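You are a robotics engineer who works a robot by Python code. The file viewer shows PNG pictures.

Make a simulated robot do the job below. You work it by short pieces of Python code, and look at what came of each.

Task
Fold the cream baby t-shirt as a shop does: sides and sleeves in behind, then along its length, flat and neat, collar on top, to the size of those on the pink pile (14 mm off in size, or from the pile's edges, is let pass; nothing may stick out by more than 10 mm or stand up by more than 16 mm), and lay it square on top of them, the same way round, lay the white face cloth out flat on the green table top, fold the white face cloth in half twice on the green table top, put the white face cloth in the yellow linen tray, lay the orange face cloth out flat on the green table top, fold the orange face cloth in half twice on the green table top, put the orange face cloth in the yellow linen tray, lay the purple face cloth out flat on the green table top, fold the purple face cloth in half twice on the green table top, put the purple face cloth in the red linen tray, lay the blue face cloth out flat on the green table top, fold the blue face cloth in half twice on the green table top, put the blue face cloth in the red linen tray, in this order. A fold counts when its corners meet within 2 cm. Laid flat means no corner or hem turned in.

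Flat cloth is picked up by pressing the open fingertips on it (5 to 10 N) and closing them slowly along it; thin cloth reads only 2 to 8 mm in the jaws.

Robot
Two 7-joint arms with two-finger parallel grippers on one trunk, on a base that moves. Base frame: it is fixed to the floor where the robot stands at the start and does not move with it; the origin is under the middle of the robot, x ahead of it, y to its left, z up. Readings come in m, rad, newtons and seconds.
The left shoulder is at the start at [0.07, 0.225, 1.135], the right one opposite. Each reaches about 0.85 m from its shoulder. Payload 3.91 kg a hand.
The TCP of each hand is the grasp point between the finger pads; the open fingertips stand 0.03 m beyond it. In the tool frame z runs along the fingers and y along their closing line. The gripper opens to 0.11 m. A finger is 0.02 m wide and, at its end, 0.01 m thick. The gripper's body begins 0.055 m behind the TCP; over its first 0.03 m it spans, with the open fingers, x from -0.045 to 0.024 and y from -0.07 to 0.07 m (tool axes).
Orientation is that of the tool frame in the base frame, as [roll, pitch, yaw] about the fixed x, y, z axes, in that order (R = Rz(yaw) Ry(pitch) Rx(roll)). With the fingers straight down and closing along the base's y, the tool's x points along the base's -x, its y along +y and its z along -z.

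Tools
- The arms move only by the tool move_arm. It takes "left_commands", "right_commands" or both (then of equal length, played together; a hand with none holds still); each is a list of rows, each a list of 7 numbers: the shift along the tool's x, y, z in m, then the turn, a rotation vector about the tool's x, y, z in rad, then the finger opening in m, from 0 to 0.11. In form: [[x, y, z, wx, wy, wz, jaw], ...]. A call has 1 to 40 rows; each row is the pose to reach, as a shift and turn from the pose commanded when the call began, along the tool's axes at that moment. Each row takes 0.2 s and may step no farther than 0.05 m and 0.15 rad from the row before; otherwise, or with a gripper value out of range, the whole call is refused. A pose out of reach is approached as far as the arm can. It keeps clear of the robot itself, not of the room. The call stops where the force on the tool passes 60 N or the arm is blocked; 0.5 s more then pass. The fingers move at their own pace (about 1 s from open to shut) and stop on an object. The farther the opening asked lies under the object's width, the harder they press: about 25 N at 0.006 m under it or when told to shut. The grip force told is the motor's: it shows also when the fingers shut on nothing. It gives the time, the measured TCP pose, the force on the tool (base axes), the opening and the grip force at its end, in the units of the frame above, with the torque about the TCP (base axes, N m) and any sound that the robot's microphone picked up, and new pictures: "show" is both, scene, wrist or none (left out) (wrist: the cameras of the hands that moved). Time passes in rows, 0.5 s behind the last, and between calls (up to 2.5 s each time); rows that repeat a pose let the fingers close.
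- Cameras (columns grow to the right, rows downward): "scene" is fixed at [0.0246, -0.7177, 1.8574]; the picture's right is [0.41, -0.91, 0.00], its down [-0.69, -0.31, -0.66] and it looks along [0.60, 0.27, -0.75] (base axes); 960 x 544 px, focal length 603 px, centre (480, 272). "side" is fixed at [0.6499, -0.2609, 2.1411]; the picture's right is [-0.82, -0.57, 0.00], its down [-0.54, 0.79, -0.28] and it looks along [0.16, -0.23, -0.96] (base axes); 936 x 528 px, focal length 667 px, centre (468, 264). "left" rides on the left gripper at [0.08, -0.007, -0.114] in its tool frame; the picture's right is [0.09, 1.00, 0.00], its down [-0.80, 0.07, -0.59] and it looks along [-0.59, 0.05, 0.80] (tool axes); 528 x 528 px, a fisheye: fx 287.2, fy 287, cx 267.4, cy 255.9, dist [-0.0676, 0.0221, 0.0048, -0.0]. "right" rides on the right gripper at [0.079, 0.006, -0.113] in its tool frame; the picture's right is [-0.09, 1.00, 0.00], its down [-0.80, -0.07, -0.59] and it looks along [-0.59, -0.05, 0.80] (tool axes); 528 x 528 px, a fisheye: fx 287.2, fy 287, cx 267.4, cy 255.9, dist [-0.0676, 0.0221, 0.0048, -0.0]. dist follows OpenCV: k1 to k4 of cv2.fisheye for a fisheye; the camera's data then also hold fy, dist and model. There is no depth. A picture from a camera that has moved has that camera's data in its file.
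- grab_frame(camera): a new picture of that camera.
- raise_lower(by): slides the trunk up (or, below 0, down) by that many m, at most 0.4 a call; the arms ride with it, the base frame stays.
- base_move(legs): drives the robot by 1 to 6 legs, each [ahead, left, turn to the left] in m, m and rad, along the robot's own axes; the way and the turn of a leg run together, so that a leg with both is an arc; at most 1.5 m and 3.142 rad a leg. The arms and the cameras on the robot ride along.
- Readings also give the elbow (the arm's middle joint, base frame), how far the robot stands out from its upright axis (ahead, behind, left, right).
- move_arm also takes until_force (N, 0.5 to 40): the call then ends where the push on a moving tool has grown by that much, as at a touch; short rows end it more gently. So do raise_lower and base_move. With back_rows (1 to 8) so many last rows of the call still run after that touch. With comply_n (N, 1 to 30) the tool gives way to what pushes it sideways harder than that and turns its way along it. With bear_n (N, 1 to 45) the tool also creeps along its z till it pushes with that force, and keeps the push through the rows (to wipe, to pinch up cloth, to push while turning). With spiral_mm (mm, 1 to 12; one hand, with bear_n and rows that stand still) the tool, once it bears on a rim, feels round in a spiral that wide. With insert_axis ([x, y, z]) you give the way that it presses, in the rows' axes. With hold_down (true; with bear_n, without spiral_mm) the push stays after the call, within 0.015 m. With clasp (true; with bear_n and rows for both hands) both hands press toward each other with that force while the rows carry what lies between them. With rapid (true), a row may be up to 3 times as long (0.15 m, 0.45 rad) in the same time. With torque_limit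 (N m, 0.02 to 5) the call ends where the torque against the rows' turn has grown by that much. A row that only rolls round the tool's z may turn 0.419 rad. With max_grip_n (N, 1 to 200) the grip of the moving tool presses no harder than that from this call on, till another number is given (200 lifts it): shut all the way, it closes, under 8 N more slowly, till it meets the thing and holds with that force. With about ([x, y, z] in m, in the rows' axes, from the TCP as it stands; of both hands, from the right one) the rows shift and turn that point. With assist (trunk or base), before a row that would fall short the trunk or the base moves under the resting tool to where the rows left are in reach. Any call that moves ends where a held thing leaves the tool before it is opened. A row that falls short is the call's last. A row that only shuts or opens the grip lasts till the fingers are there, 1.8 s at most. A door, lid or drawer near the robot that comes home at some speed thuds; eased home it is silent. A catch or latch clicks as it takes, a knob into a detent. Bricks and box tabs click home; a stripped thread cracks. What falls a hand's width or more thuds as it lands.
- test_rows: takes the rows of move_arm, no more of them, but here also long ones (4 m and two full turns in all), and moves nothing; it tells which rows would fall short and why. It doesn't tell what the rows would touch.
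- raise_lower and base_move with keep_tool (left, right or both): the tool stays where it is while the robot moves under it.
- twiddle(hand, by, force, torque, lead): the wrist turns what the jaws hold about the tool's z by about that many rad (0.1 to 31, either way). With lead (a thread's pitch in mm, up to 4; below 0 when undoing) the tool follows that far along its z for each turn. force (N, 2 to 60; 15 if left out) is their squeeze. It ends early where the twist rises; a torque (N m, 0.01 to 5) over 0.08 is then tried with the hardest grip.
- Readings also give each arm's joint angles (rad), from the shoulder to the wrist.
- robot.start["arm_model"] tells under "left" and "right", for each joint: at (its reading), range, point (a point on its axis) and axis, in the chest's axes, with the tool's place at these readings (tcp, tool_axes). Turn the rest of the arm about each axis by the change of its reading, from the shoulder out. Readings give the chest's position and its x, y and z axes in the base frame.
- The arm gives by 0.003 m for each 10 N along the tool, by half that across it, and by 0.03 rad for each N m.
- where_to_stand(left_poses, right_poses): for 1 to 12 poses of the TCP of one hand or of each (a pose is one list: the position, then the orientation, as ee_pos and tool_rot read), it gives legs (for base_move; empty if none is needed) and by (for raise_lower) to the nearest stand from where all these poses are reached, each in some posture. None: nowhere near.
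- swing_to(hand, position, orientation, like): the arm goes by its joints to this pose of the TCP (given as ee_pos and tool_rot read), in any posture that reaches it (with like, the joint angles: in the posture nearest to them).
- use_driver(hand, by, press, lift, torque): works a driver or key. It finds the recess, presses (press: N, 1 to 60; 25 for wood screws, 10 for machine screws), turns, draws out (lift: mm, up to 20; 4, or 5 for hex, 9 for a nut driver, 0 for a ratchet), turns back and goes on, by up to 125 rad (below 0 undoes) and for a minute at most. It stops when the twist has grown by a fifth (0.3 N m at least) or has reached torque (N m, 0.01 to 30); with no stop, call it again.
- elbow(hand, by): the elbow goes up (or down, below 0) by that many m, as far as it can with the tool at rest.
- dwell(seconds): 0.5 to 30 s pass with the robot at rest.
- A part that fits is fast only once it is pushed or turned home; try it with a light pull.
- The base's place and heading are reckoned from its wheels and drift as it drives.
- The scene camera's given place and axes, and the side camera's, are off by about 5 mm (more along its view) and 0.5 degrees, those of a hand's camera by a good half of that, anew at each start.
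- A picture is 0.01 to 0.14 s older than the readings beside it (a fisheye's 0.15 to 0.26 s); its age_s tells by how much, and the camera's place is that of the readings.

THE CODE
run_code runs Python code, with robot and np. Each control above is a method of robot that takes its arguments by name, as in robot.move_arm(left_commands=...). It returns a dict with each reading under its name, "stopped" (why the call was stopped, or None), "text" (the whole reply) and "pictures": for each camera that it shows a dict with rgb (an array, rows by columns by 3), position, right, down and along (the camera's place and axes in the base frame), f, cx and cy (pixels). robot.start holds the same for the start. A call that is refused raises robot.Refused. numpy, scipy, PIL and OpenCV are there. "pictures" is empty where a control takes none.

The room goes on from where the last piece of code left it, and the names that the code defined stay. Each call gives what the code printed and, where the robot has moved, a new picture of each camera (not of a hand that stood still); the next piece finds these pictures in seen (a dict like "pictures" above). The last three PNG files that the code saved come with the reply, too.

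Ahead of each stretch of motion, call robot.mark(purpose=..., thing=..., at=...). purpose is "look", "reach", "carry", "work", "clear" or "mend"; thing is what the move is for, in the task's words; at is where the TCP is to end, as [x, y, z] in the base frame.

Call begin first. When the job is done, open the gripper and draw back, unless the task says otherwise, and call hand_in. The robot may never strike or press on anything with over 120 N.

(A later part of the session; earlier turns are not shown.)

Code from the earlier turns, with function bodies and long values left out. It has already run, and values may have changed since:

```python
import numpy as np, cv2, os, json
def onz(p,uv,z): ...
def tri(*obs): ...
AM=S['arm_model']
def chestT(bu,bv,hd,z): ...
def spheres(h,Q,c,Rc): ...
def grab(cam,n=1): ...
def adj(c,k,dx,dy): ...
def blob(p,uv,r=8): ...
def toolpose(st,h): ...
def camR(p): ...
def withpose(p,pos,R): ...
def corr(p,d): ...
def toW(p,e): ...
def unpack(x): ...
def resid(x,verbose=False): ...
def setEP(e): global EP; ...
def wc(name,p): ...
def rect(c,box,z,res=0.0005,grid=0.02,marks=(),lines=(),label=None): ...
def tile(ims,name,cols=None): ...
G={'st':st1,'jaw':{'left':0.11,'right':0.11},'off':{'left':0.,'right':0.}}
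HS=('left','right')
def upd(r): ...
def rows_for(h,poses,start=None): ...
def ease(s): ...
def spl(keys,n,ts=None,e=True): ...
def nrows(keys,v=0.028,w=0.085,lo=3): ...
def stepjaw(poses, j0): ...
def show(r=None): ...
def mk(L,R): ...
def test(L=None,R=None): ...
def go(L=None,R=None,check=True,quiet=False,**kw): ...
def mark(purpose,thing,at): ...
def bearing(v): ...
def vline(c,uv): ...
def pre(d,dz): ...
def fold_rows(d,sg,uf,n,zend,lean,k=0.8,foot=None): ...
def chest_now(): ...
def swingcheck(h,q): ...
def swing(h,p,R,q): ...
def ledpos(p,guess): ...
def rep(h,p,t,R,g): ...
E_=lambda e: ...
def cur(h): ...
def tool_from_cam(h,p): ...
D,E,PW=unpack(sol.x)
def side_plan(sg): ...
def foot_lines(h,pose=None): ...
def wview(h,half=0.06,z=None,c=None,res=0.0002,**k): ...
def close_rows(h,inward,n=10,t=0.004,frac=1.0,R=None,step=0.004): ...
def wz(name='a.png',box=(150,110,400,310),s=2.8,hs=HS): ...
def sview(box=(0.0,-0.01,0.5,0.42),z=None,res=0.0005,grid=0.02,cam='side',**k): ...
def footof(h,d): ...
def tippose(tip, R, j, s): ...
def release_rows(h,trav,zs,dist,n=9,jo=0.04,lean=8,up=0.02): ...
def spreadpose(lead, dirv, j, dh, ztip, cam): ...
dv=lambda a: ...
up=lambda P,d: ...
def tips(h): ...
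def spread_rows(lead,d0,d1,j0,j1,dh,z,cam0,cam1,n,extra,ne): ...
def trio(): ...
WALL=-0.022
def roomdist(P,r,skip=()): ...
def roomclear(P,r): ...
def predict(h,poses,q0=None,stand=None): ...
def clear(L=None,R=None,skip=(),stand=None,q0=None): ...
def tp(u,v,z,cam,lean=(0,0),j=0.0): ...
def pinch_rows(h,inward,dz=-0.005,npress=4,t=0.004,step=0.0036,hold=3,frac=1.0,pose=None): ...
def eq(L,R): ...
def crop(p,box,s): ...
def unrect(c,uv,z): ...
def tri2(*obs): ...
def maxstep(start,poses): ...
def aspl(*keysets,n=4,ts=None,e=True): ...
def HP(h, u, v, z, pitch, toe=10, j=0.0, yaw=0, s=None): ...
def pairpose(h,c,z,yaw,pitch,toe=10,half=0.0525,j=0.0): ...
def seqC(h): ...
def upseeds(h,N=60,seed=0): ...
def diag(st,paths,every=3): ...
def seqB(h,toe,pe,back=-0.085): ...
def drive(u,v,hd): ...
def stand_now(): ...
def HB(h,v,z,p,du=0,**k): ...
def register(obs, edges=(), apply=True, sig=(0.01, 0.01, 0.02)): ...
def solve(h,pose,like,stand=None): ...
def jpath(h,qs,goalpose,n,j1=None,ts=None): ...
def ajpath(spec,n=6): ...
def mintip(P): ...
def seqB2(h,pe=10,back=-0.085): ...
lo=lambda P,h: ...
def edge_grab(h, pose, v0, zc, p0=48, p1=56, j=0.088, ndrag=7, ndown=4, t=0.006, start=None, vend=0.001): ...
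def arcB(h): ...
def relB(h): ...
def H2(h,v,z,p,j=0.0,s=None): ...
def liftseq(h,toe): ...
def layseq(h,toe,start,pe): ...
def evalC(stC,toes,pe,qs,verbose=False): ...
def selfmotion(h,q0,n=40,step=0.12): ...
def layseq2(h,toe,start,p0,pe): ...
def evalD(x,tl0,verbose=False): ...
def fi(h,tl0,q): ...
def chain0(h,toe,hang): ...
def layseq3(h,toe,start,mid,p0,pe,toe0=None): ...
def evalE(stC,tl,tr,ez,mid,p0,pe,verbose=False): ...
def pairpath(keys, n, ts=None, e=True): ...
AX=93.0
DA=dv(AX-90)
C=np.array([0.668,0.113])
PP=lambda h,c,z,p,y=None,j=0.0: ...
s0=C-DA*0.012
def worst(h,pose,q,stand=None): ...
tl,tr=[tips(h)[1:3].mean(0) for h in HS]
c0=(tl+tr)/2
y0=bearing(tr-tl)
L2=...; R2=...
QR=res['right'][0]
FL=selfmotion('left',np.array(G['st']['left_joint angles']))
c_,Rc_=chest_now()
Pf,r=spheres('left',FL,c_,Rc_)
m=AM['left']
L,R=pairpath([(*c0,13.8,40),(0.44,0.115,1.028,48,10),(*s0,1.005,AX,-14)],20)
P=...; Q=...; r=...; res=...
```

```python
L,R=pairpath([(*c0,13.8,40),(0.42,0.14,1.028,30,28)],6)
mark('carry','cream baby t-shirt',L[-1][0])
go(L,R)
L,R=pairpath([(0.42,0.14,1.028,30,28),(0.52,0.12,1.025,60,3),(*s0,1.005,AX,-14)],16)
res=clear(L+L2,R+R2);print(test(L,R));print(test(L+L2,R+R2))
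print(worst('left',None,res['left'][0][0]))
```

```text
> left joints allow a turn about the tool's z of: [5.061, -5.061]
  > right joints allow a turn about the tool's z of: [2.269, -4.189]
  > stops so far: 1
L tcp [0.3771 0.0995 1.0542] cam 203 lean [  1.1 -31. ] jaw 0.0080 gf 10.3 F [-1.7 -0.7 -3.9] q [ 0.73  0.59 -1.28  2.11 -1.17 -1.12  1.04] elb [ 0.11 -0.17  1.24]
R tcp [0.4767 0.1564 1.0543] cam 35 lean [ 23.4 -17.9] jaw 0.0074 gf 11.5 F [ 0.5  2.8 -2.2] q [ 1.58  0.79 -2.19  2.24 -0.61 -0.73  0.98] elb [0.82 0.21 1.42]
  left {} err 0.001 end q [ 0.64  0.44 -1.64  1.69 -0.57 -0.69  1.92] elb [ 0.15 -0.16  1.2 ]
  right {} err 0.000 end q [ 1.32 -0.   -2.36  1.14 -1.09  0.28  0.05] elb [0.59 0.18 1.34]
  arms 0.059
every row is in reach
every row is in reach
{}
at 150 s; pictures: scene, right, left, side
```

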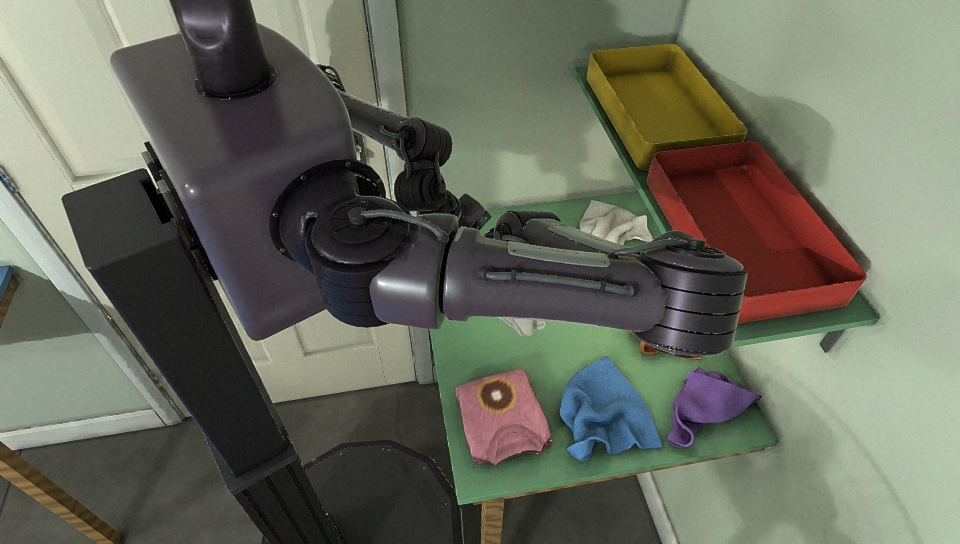

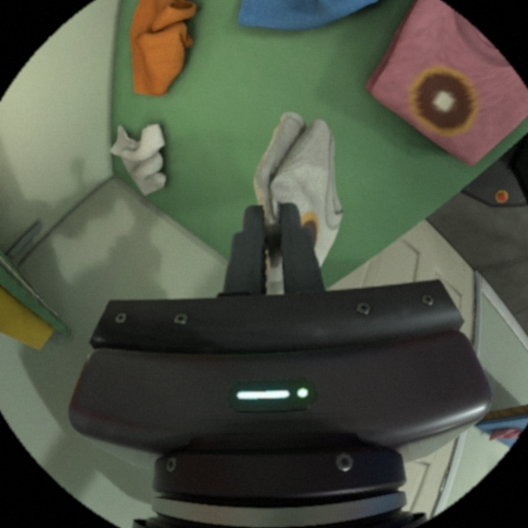

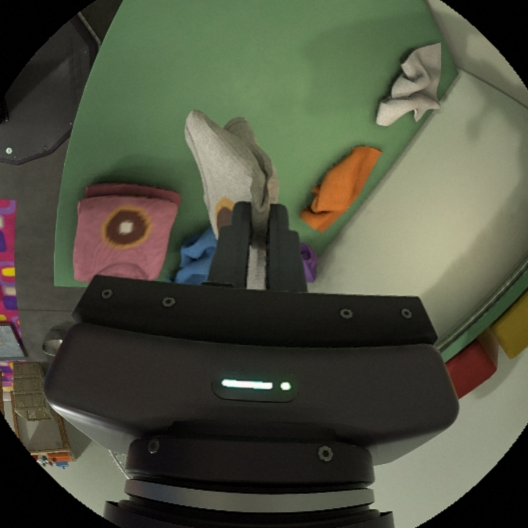

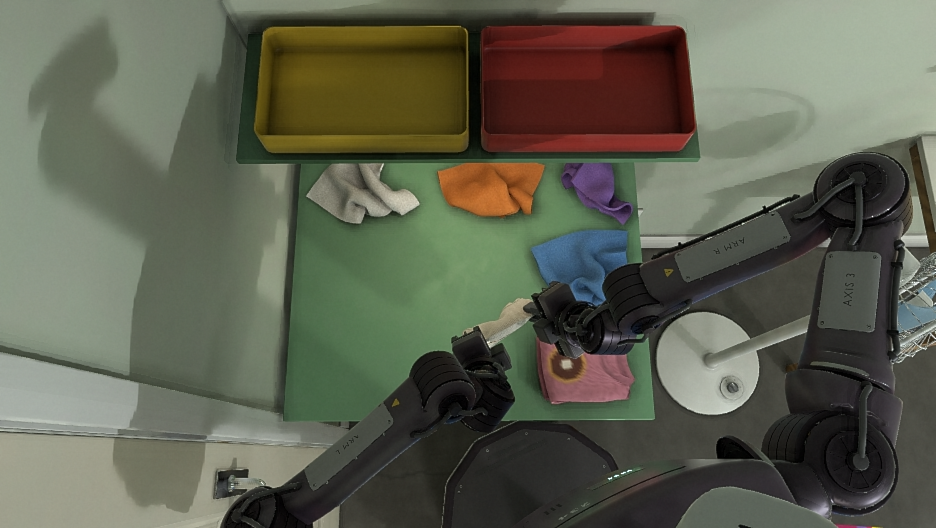

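```python
pl,pr=grab('left',3),grab('right',3)
bl,br=blob(pl,(128,228),9),blob(pr,(444,101),13)
print(bl,br,tri((wc('left',pl),bl),(wc('right',pr),br)),PW['dot'])
register([('left',pl,bl,np.array(PW['dot'])),('right',pr,br,np.array(PW['dot']))],sig=(0.004,0.004,0.006))
tl,tr=[tips(h)[1:3].mean(0) for h in HS];c0=(tl+tr)/2;y0=bearing(tr-tl);print(c0,y0,np.linalg.norm(tr-tl))
L,R=pairpath([(*c0,y0,28),(0.52,0.12,1.025,60,3),(*s0,1.005,AX,-14)],16)
print(maxstep(cur('left'),L),maxstep(cur('right'),R))
mark('carry','cream baby t-shirt',L[-1][0])
go(L,R)
tile([crop(grab('scene',2),(400,280,620,500),4),crop(grab('side',2),(500,270,720,490),4)],'a.png')
wz('b.png',box=(100,30,430,300),s=2.8)
```

```text
(np.float64(125.63759213759214), np.float64(227.05684610230065)) (np.float64(443.1068090787717), np.float64(100.80651124576359)) (array([0.5503, 0.1019, 0.8336]), [np.float64(4.3333996476469725e-05), np.float64(4.333399647645338e-05)]) [0.5513 0.1039 0.8336]
shift [-0.0005  0.0021  0.0005] before [-0.9 -2.1 -1.  -2. ] after [ 0.  -0.1 -0.1 -0. ]
[0.4217 0.1424 1.0284] 29.81655745716028 0.10177874842875433
0.7891440774400627 0.7891440774400629
  > left joints allow a turn about the tool's z of: [1.396, -0.175]
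  > right joints allow a turn about the tool's z of: [2.967, -2.967]
  > stops so far: 1
L tcp [0.6524 0.055  1.0333] cam 276 lean [-12.7 -14.3] jaw 0.0078 gf 9.7 F [-1.6 -0.2 -2.4] q [ 1.04 -0.25 -1.74  1.63 -1.26 -0.73  2.96] elb [ 0.3  -0.    1.28]
R tcp [0.646  0.1688 1.0337] cam 91 lean [-14.3  10.5] jaw 0.0072 gf 11.2 F [ 2.4  3.5 -0.9] q [ 1.72  0.78 -2.28  1.99 -1.22  0.05 -0.03] elb [0.82 0.21 1.45]
at 156 s; pictures: scene, right, left, side, a.png, b.png
```

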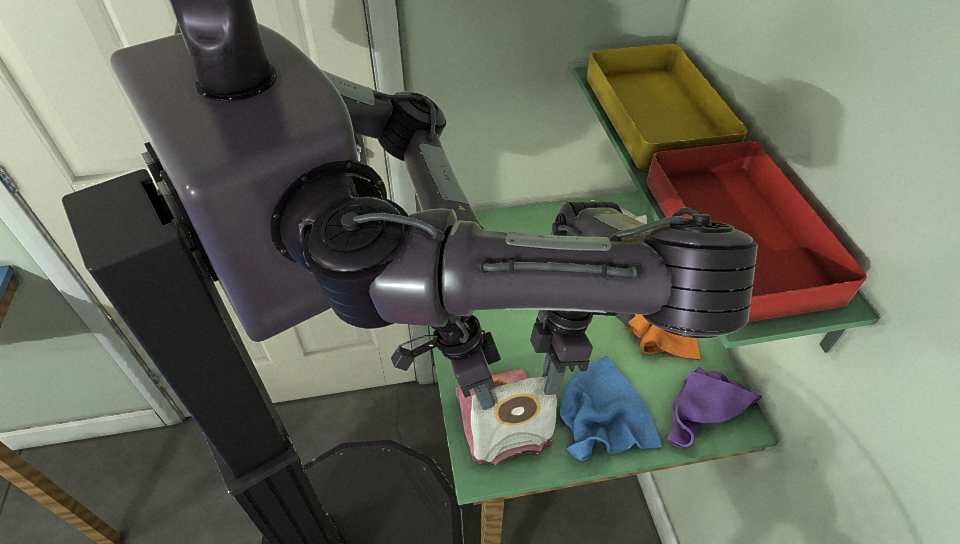

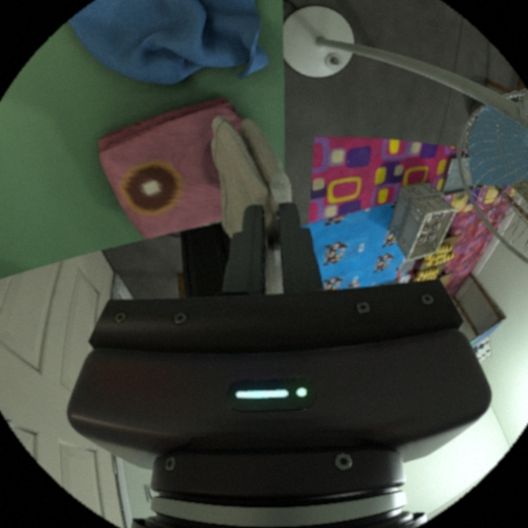

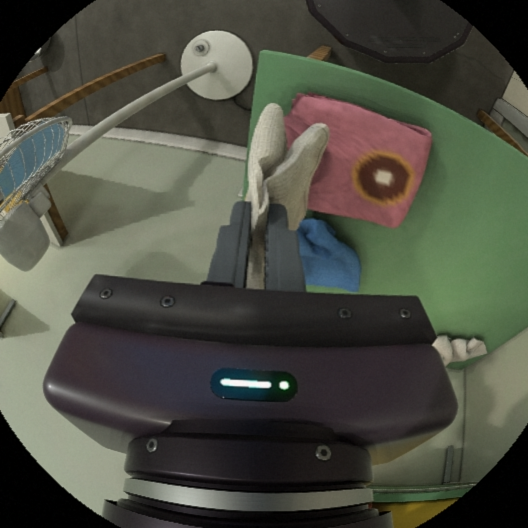

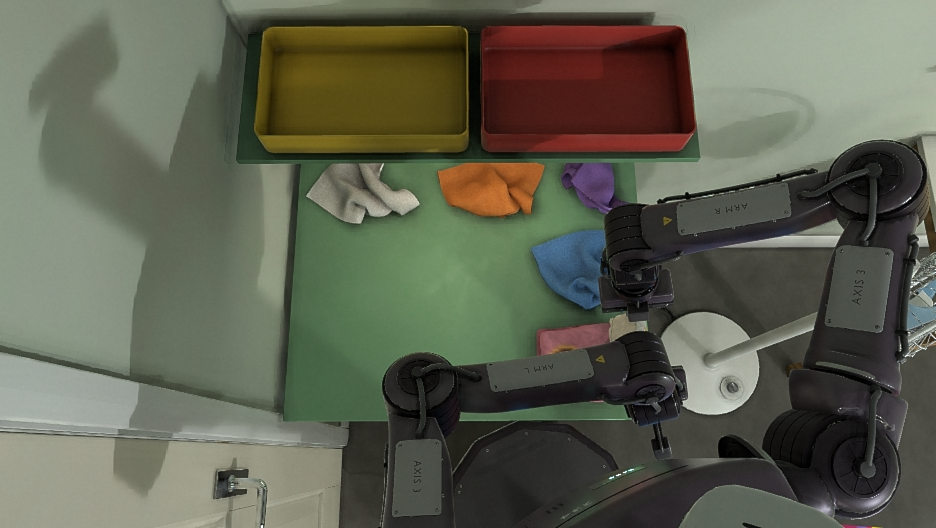

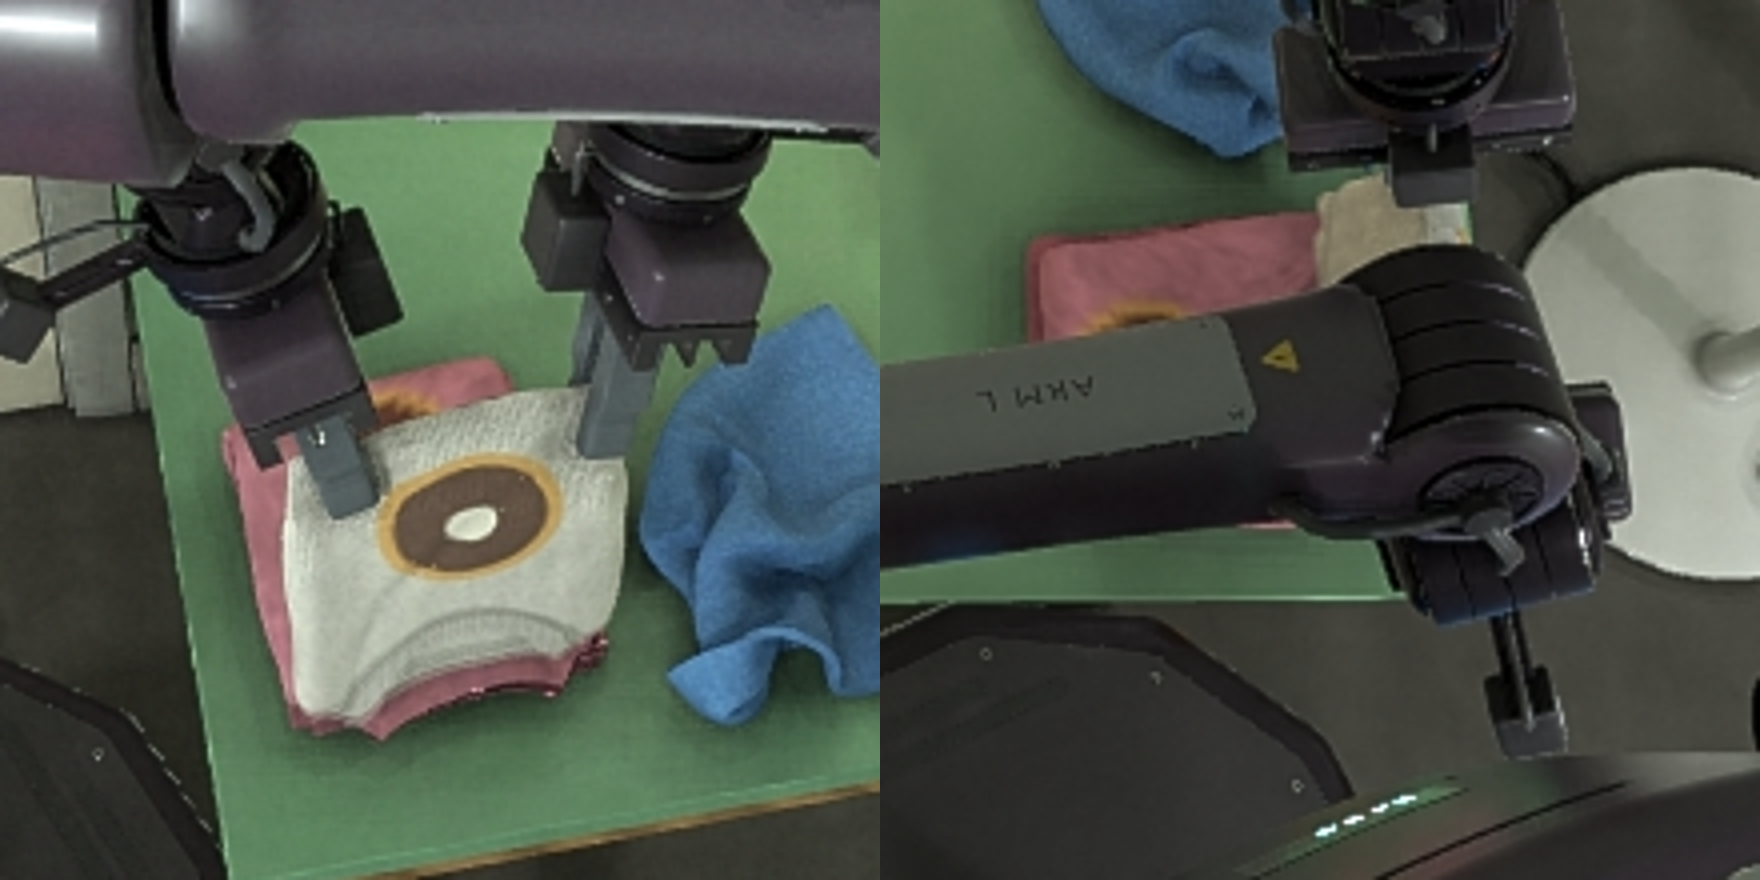

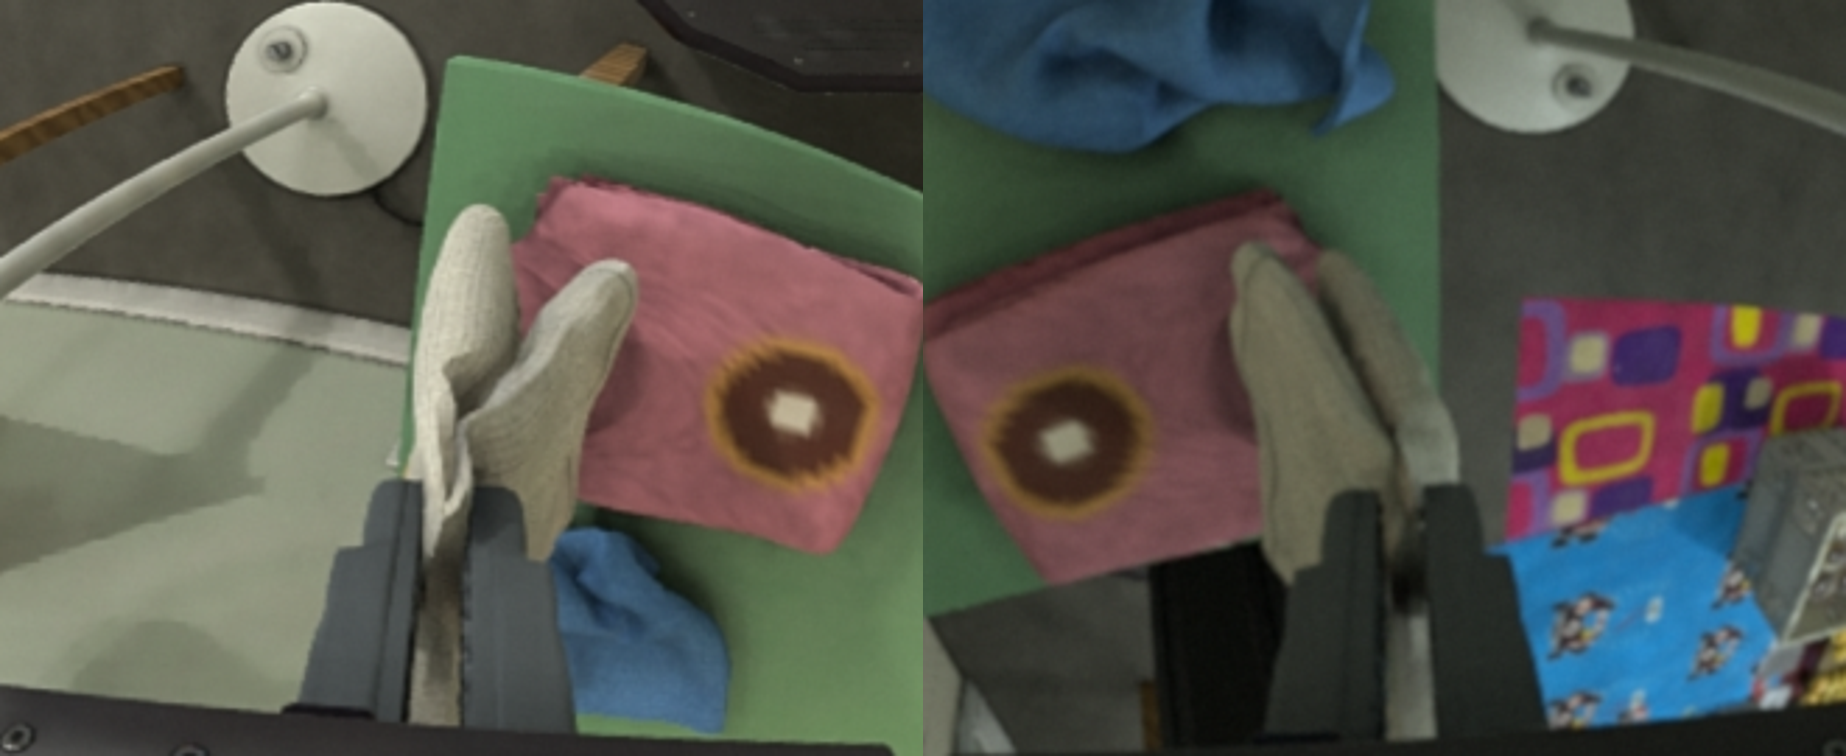

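```python
cl,cr,cs=wc('left',grab('left',2)),wc('right',grab('right',2)),wc('scene',grab('scene',2))
f=lambda x,y,off=0:(100+(x-off)/2.8,30+y/2.8)
for nm,c,px in[('L hem',cl,f(622,272)),('L front',cl,f(480,210)),('R hem',cr,f(1250,245,923)),('R front',cr,f(1328,252,923))]:
    print(nm,[np.round(onz(c,px,z),3) for z in(0.86,0.87,0.88)])
g=lambda x,y:(400+x/4,280+y/4)
print('front L',tri((cl,f(480,208)),(cs,g(303,712))))
print('front R',tri((cr,f(1328,252,923)),(cs,g(600,630))))
print([np.round(onz(cs,g(*p),0.855),3) for p in[(370,724),(565,660)]])
tile([crop(cs,(450,360,580,480),7),crop(cl,(220,80,360,220),6)],'a.png')
```

```text
L hem [array([0.638, 0.057, 0.86 ]), array([0.638, 0.053, 0.87 ]), array([0.638, 0.049, 0.88 ])]
L front [array([0.691, 0.047, 0.86 ]), array([0.689, 0.043, 0.87 ]), array([0.687, 0.04 , 0.88 ])]
R hem [array([0.64 , 0.181, 0.86 ]), array([0.64 , 0.184, 0.87 ]), array([0.639, 0.187, 0.88 ])]
R front [array([0.667, 0.174, 0.86 ]), array([0.666, 0.177, 0.87 ]), array([0.664, 0.181, 0.88 ])]
front L (array([0.6874, 0.0388, 0.8786]), [np.float64(0.0004948370818510347), np.float64(0.0004948370818510419)])
front R (array([0.6671, 0.1751, 0.8627]), [np.float64(0.0004306680539626655), np.float64(0.00043066805396264543)])
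[array([0.688, 0.068, 0.855]), array([0.675, 0.158, 0.855])]
at 156 s; pictures: a.png
```

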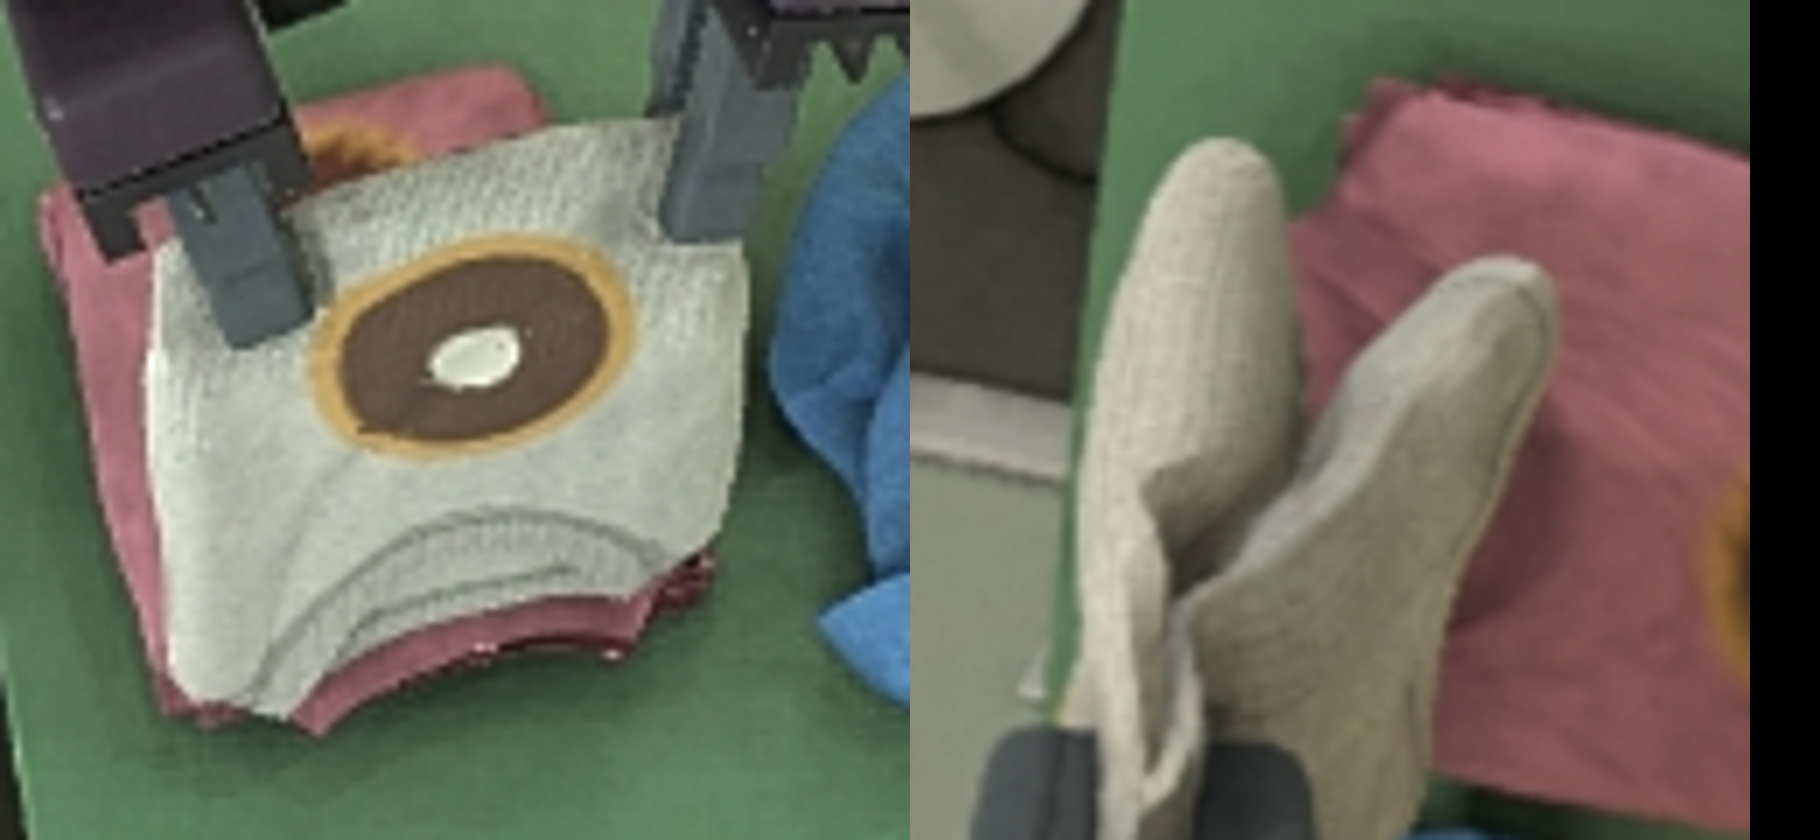

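```python
C=np.array([0.668,0.115])
def arcpt(phi,r,p):
    a=np.radians(phi);return (*(C-DA*r*np.sin(a)),0.830+r*np.cos(a),AX,p)
K1=[(*s0,1.005,AX,-14),(*(C+DA*0.016),0.988,AX,-14),arcpt(-7,0.135,-14)]
K2=[arcpt(-7,0.135,-14),arcpt(15,0.132,-16),arcpt(35,0.127,-19),arcpt(55,0.125,-22),arcpt(70,0.128,-24),arcpt(79,0.134,-25)]
La,Ra=pairpath(K1,5);Lb,Rb=pairpath(K2,14)
res=clear(La+Lb,Ra+Rb);print(test(La+Lb,Ra+Rb));print(np.round(K2,3))
for h in HS:
    Q=res[h][0];m=AM[h];print(h,np.round(np.minimum(Q-m['lo'],m['hi']-Q).min(1),2));print([worst(h,None,Q[k]) for k in(0,4,10,18)])
```

```text
left {} err 0.000 end q [ 1.31 -0.1  -2.56  1.64 -0.1  -0.42  2.78] elb [0.24 0.01 1.34]
  right {} err 0.000 end q [ 1.25  0.03 -2.3   1.09 -1.21  0.2  -0.02] elb [0.61 0.18 1.32]
  arms 0.059
left hand would fall short: row 2, 3, 4, 5 (row 2: the arm would meet the robot's body; short by 0.004 m and 0.0 rad; another posture of the arm reaches the last pose; with assist the robot looks for a place from which the rows are in reach)
[[  0.684   0.116   0.964  93.    -14.   ]
 [  0.634   0.113   0.958  93.    -16.   ]
 [  0.595   0.111   0.934  93.    -19.   ]
 [  0.566   0.11    0.902  93.    -22.   ]
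 [  0.548   0.109   0.874  93.    -24.   ]
 [  0.537   0.108   0.856  93.    -25.   ]]
left [0.04 0.04 0.05 0.04 0.03 0.04 0.03 0.03 0.03 0.03 0.03 0.03 0.03 0.04 0.04 0.01 0.   0.   0.  ]
[{}, {}, {}, {}]
right [0.25 0.26 0.25 0.25 0.25 0.25 0.26 0.28 0.29 0.29 0.28 0.28 0.27 0.27 0.26 0.26 0.26 0.26 0.25]
[{}, {'fan': 0.045}, {}, {}]
at 156 s; pictures: scene, side
```

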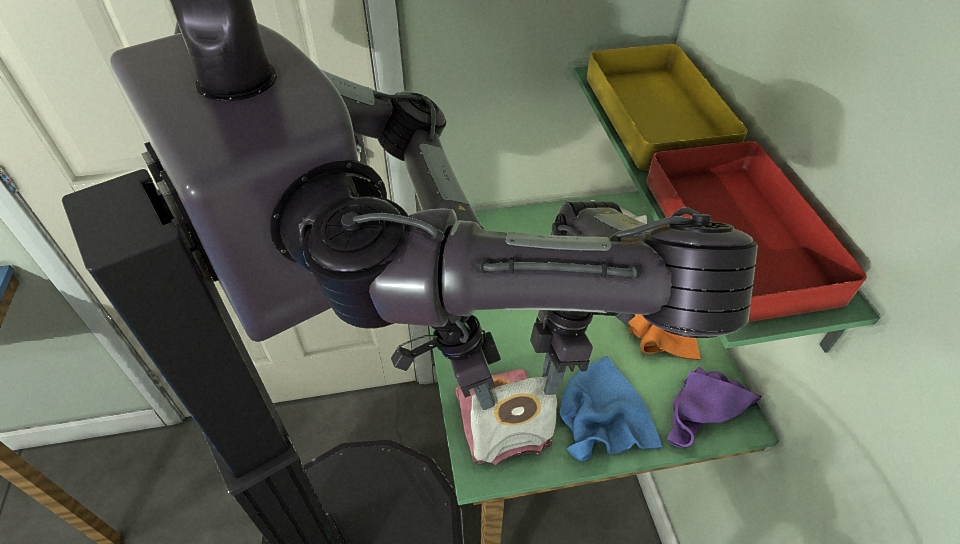

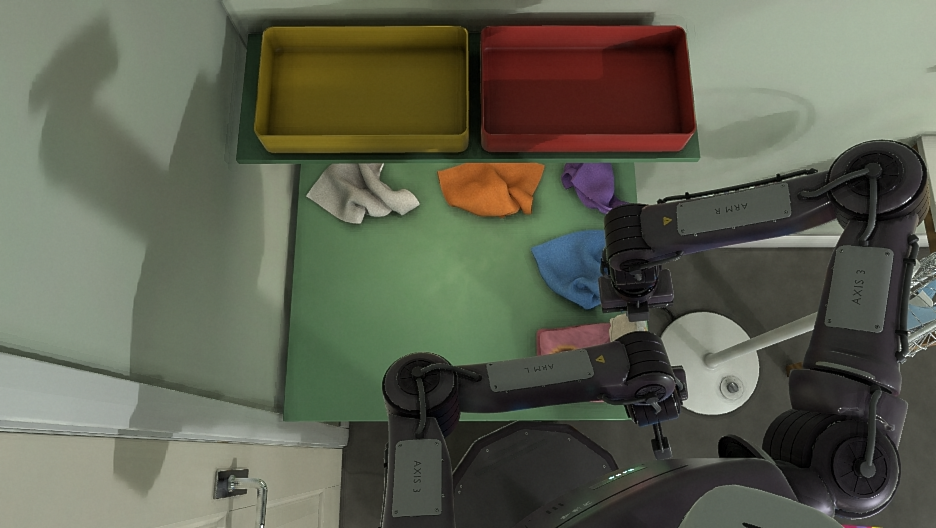

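```python
for p0,du in[(-26,0.672),(-30,0.669),(-34,0.666)]:
    K1=[(*s0,1.005,AX,-14),(du-0.004,0.115,0.992,AX,p0+3),(du,0.1152,0.966,AX,p0)]
    K2=[K1[-1],arcpt(18,0.132,p0),arcpt(35,0.128,p0),arcpt(55,0.126,p0+1),arcpt(70,0.128,p0+2),arcpt(79,0.134,p0+3)]
    La,Ra=pairpath(K1,6);Lb,Rb=pairpath(K2,14)
    res=clear(La+Lb,Ra+Rb);print(p0,test(La,Ra),'|',test(La+Lb,Ra+Rb))
    for h in HS:
        Q=res[h][0];m=AM[h];print(h,np.round(np.minimum(Q-m['lo'],m['hi']-Q).min(1),2),np.round(Q[5],2))
```

```text
left {} err 0.000 end q [ 1.3  -0.09 -2.52  1.64 -0.17 -0.44  2.78] elb [0.24 0.01 1.34]
  right {} err 0.000 end q [ 1.25  0.08 -2.28  1.14 -1.19  0.17 -0.02] elb [0.62 0.18 1.33]
  arms 0.059
-26 every row is in reach | every row is in reach
left [0.04 0.04 0.05 0.05 0.06 0.06 0.06 0.06 0.06 0.06 0.06 0.07 0.07 0.08 0.09 0.07 0.05 0.05 0.04 0.04] [ 1.27 -0.23 -2.09  1.67 -0.63 -0.52  2.94]
right [0.23 0.21 0.19 0.18 0.19 0.19 0.19 0.19 0.19 0.19 0.19 0.19 0.2  0.21 0.22 0.23 0.25 0.26 0.27 0.28] [ 1.58  0.54 -2.33  1.78 -1.28  0.07  0.04]
  left {} err 0.000 end q [ 1.27 -0.03 -2.53  1.64 -0.08 -0.4   2.69] elb [0.22 0.   1.33]
  right {} err 0.000 end q [ 1.23 -0.01 -2.32  1.03 -1.24  0.23 -0.03] elb [0.6  0.17 1.32]
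  arms 0.059
-30 every row is in reach | every row is in reach
left [0.04 0.05 0.05 0.06 0.06 0.07 0.07 0.07 0.07 0.07 0.08 0.08 0.09 0.08 0.06 0.05 0.04 0.04 0.04 0.04] [ 1.32 -0.21 -2.17  1.71 -0.47 -0.49  2.94]
right [0.23 0.2  0.17 0.16 0.15 0.16 0.16 0.16 0.16 0.16 0.16 0.16 0.16 0.17 0.18 0.19 0.2  0.21 0.22 0.22] [ 1.57  0.46 -2.35  1.73 -1.31  0.11  0.08]
  left {} err 0.000 end q [ 1.24  0.03 -2.53  1.63  0.01 -0.35  2.61] elb [ 0.21 -0.01  1.32]
  right {} err 0.000 end q [ 1.2  -0.09 -2.37  0.91 -1.3   0.29 -0.05] elb [0.58 0.15 1.31]
  arms 0.059
-34 every row is in reach | every row is in reach
left [0.04 0.05 0.05 0.06 0.07 0.07 0.08 0.08 0.08 0.08 0.09 0.11 0.07 0.05 0.04 0.04 0.04 0.04 0.04 0.04] [ 1.36 -0.19 -2.24  1.74 -0.31 -0.46  2.93]
right [0.22 0.18 0.15 0.13 0.13 0.13 0.13 0.13 0.13 0.13 0.13 0.13 0.13 0.13 0.14 0.14 0.15 0.16 0.16 0.17] [ 1.56  0.37 -2.37  1.67 -1.34  0.17  0.1 ]
at 156 s; pictures: scene, side
```

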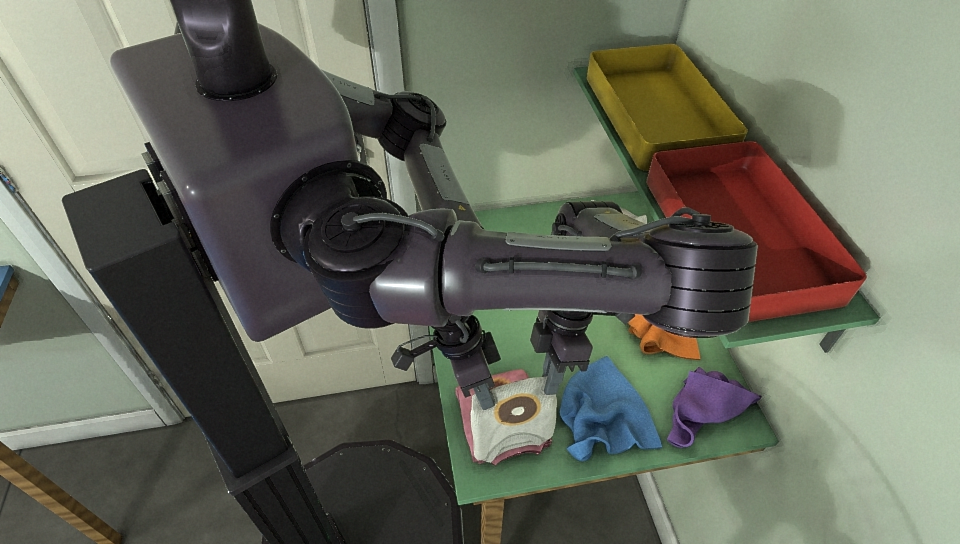

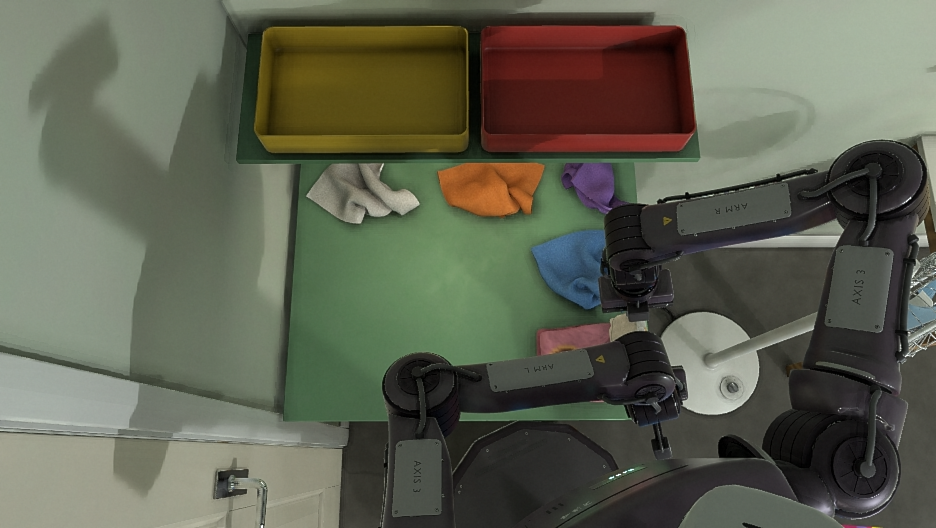

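```python
p0,du=-32,0.670
K1=[(*s0,1.005,AX,-14),(du-0.003,0.115,0.992,AX,p0+3),(du,0.1152,0.966,AX,p0)]
La,Ra=pairpath(K1,6)
mark('carry','cream baby t-shirt',La[-1][0])
go(La,Ra)
cl,cr,cs=wc('left',grab('left',2)),wc('right',grab('right',2)),wc('scene',grab('scene',2))
tile([crop(cs,(440,340,590,490),6),crop(grab('side',2),(520,290,670,440),6)],'a.png')
tile([crop(cl,(150,50,450,300),3),crop(cr,(90,50,390,300),3)],'b.png')
```

```text
> left joints allow a turn about the tool's z of: [2.094, -2.269]
  > right joints allow a turn about the tool's z of: [2.793, -3.142]
  > stops so far: 1
L tcp [0.6574 0.0572 0.9904] cam 281 lean [-29.9 -16.1] jaw 0.0078 gf 9.5 F [ 0.2  0.3 -1.3] q [ 0.88  0.04 -1.8   1.72 -0.62 -0.69  2.44] elb [ 0.23 -0.05  1.23]
R tcp [0.6515 0.1707 0.9918] cam 87 lean [-32.3   9.4] jaw 0.0072 gf 10.7 F [1.1 2.4 0.3] q [ 1.58  0.44 -2.34  1.73 -1.35  0.13  0.11] elb [0.72 0.22 1.41]
at 158 s; pictures: scene, right, left, side, a.png, b.png
```

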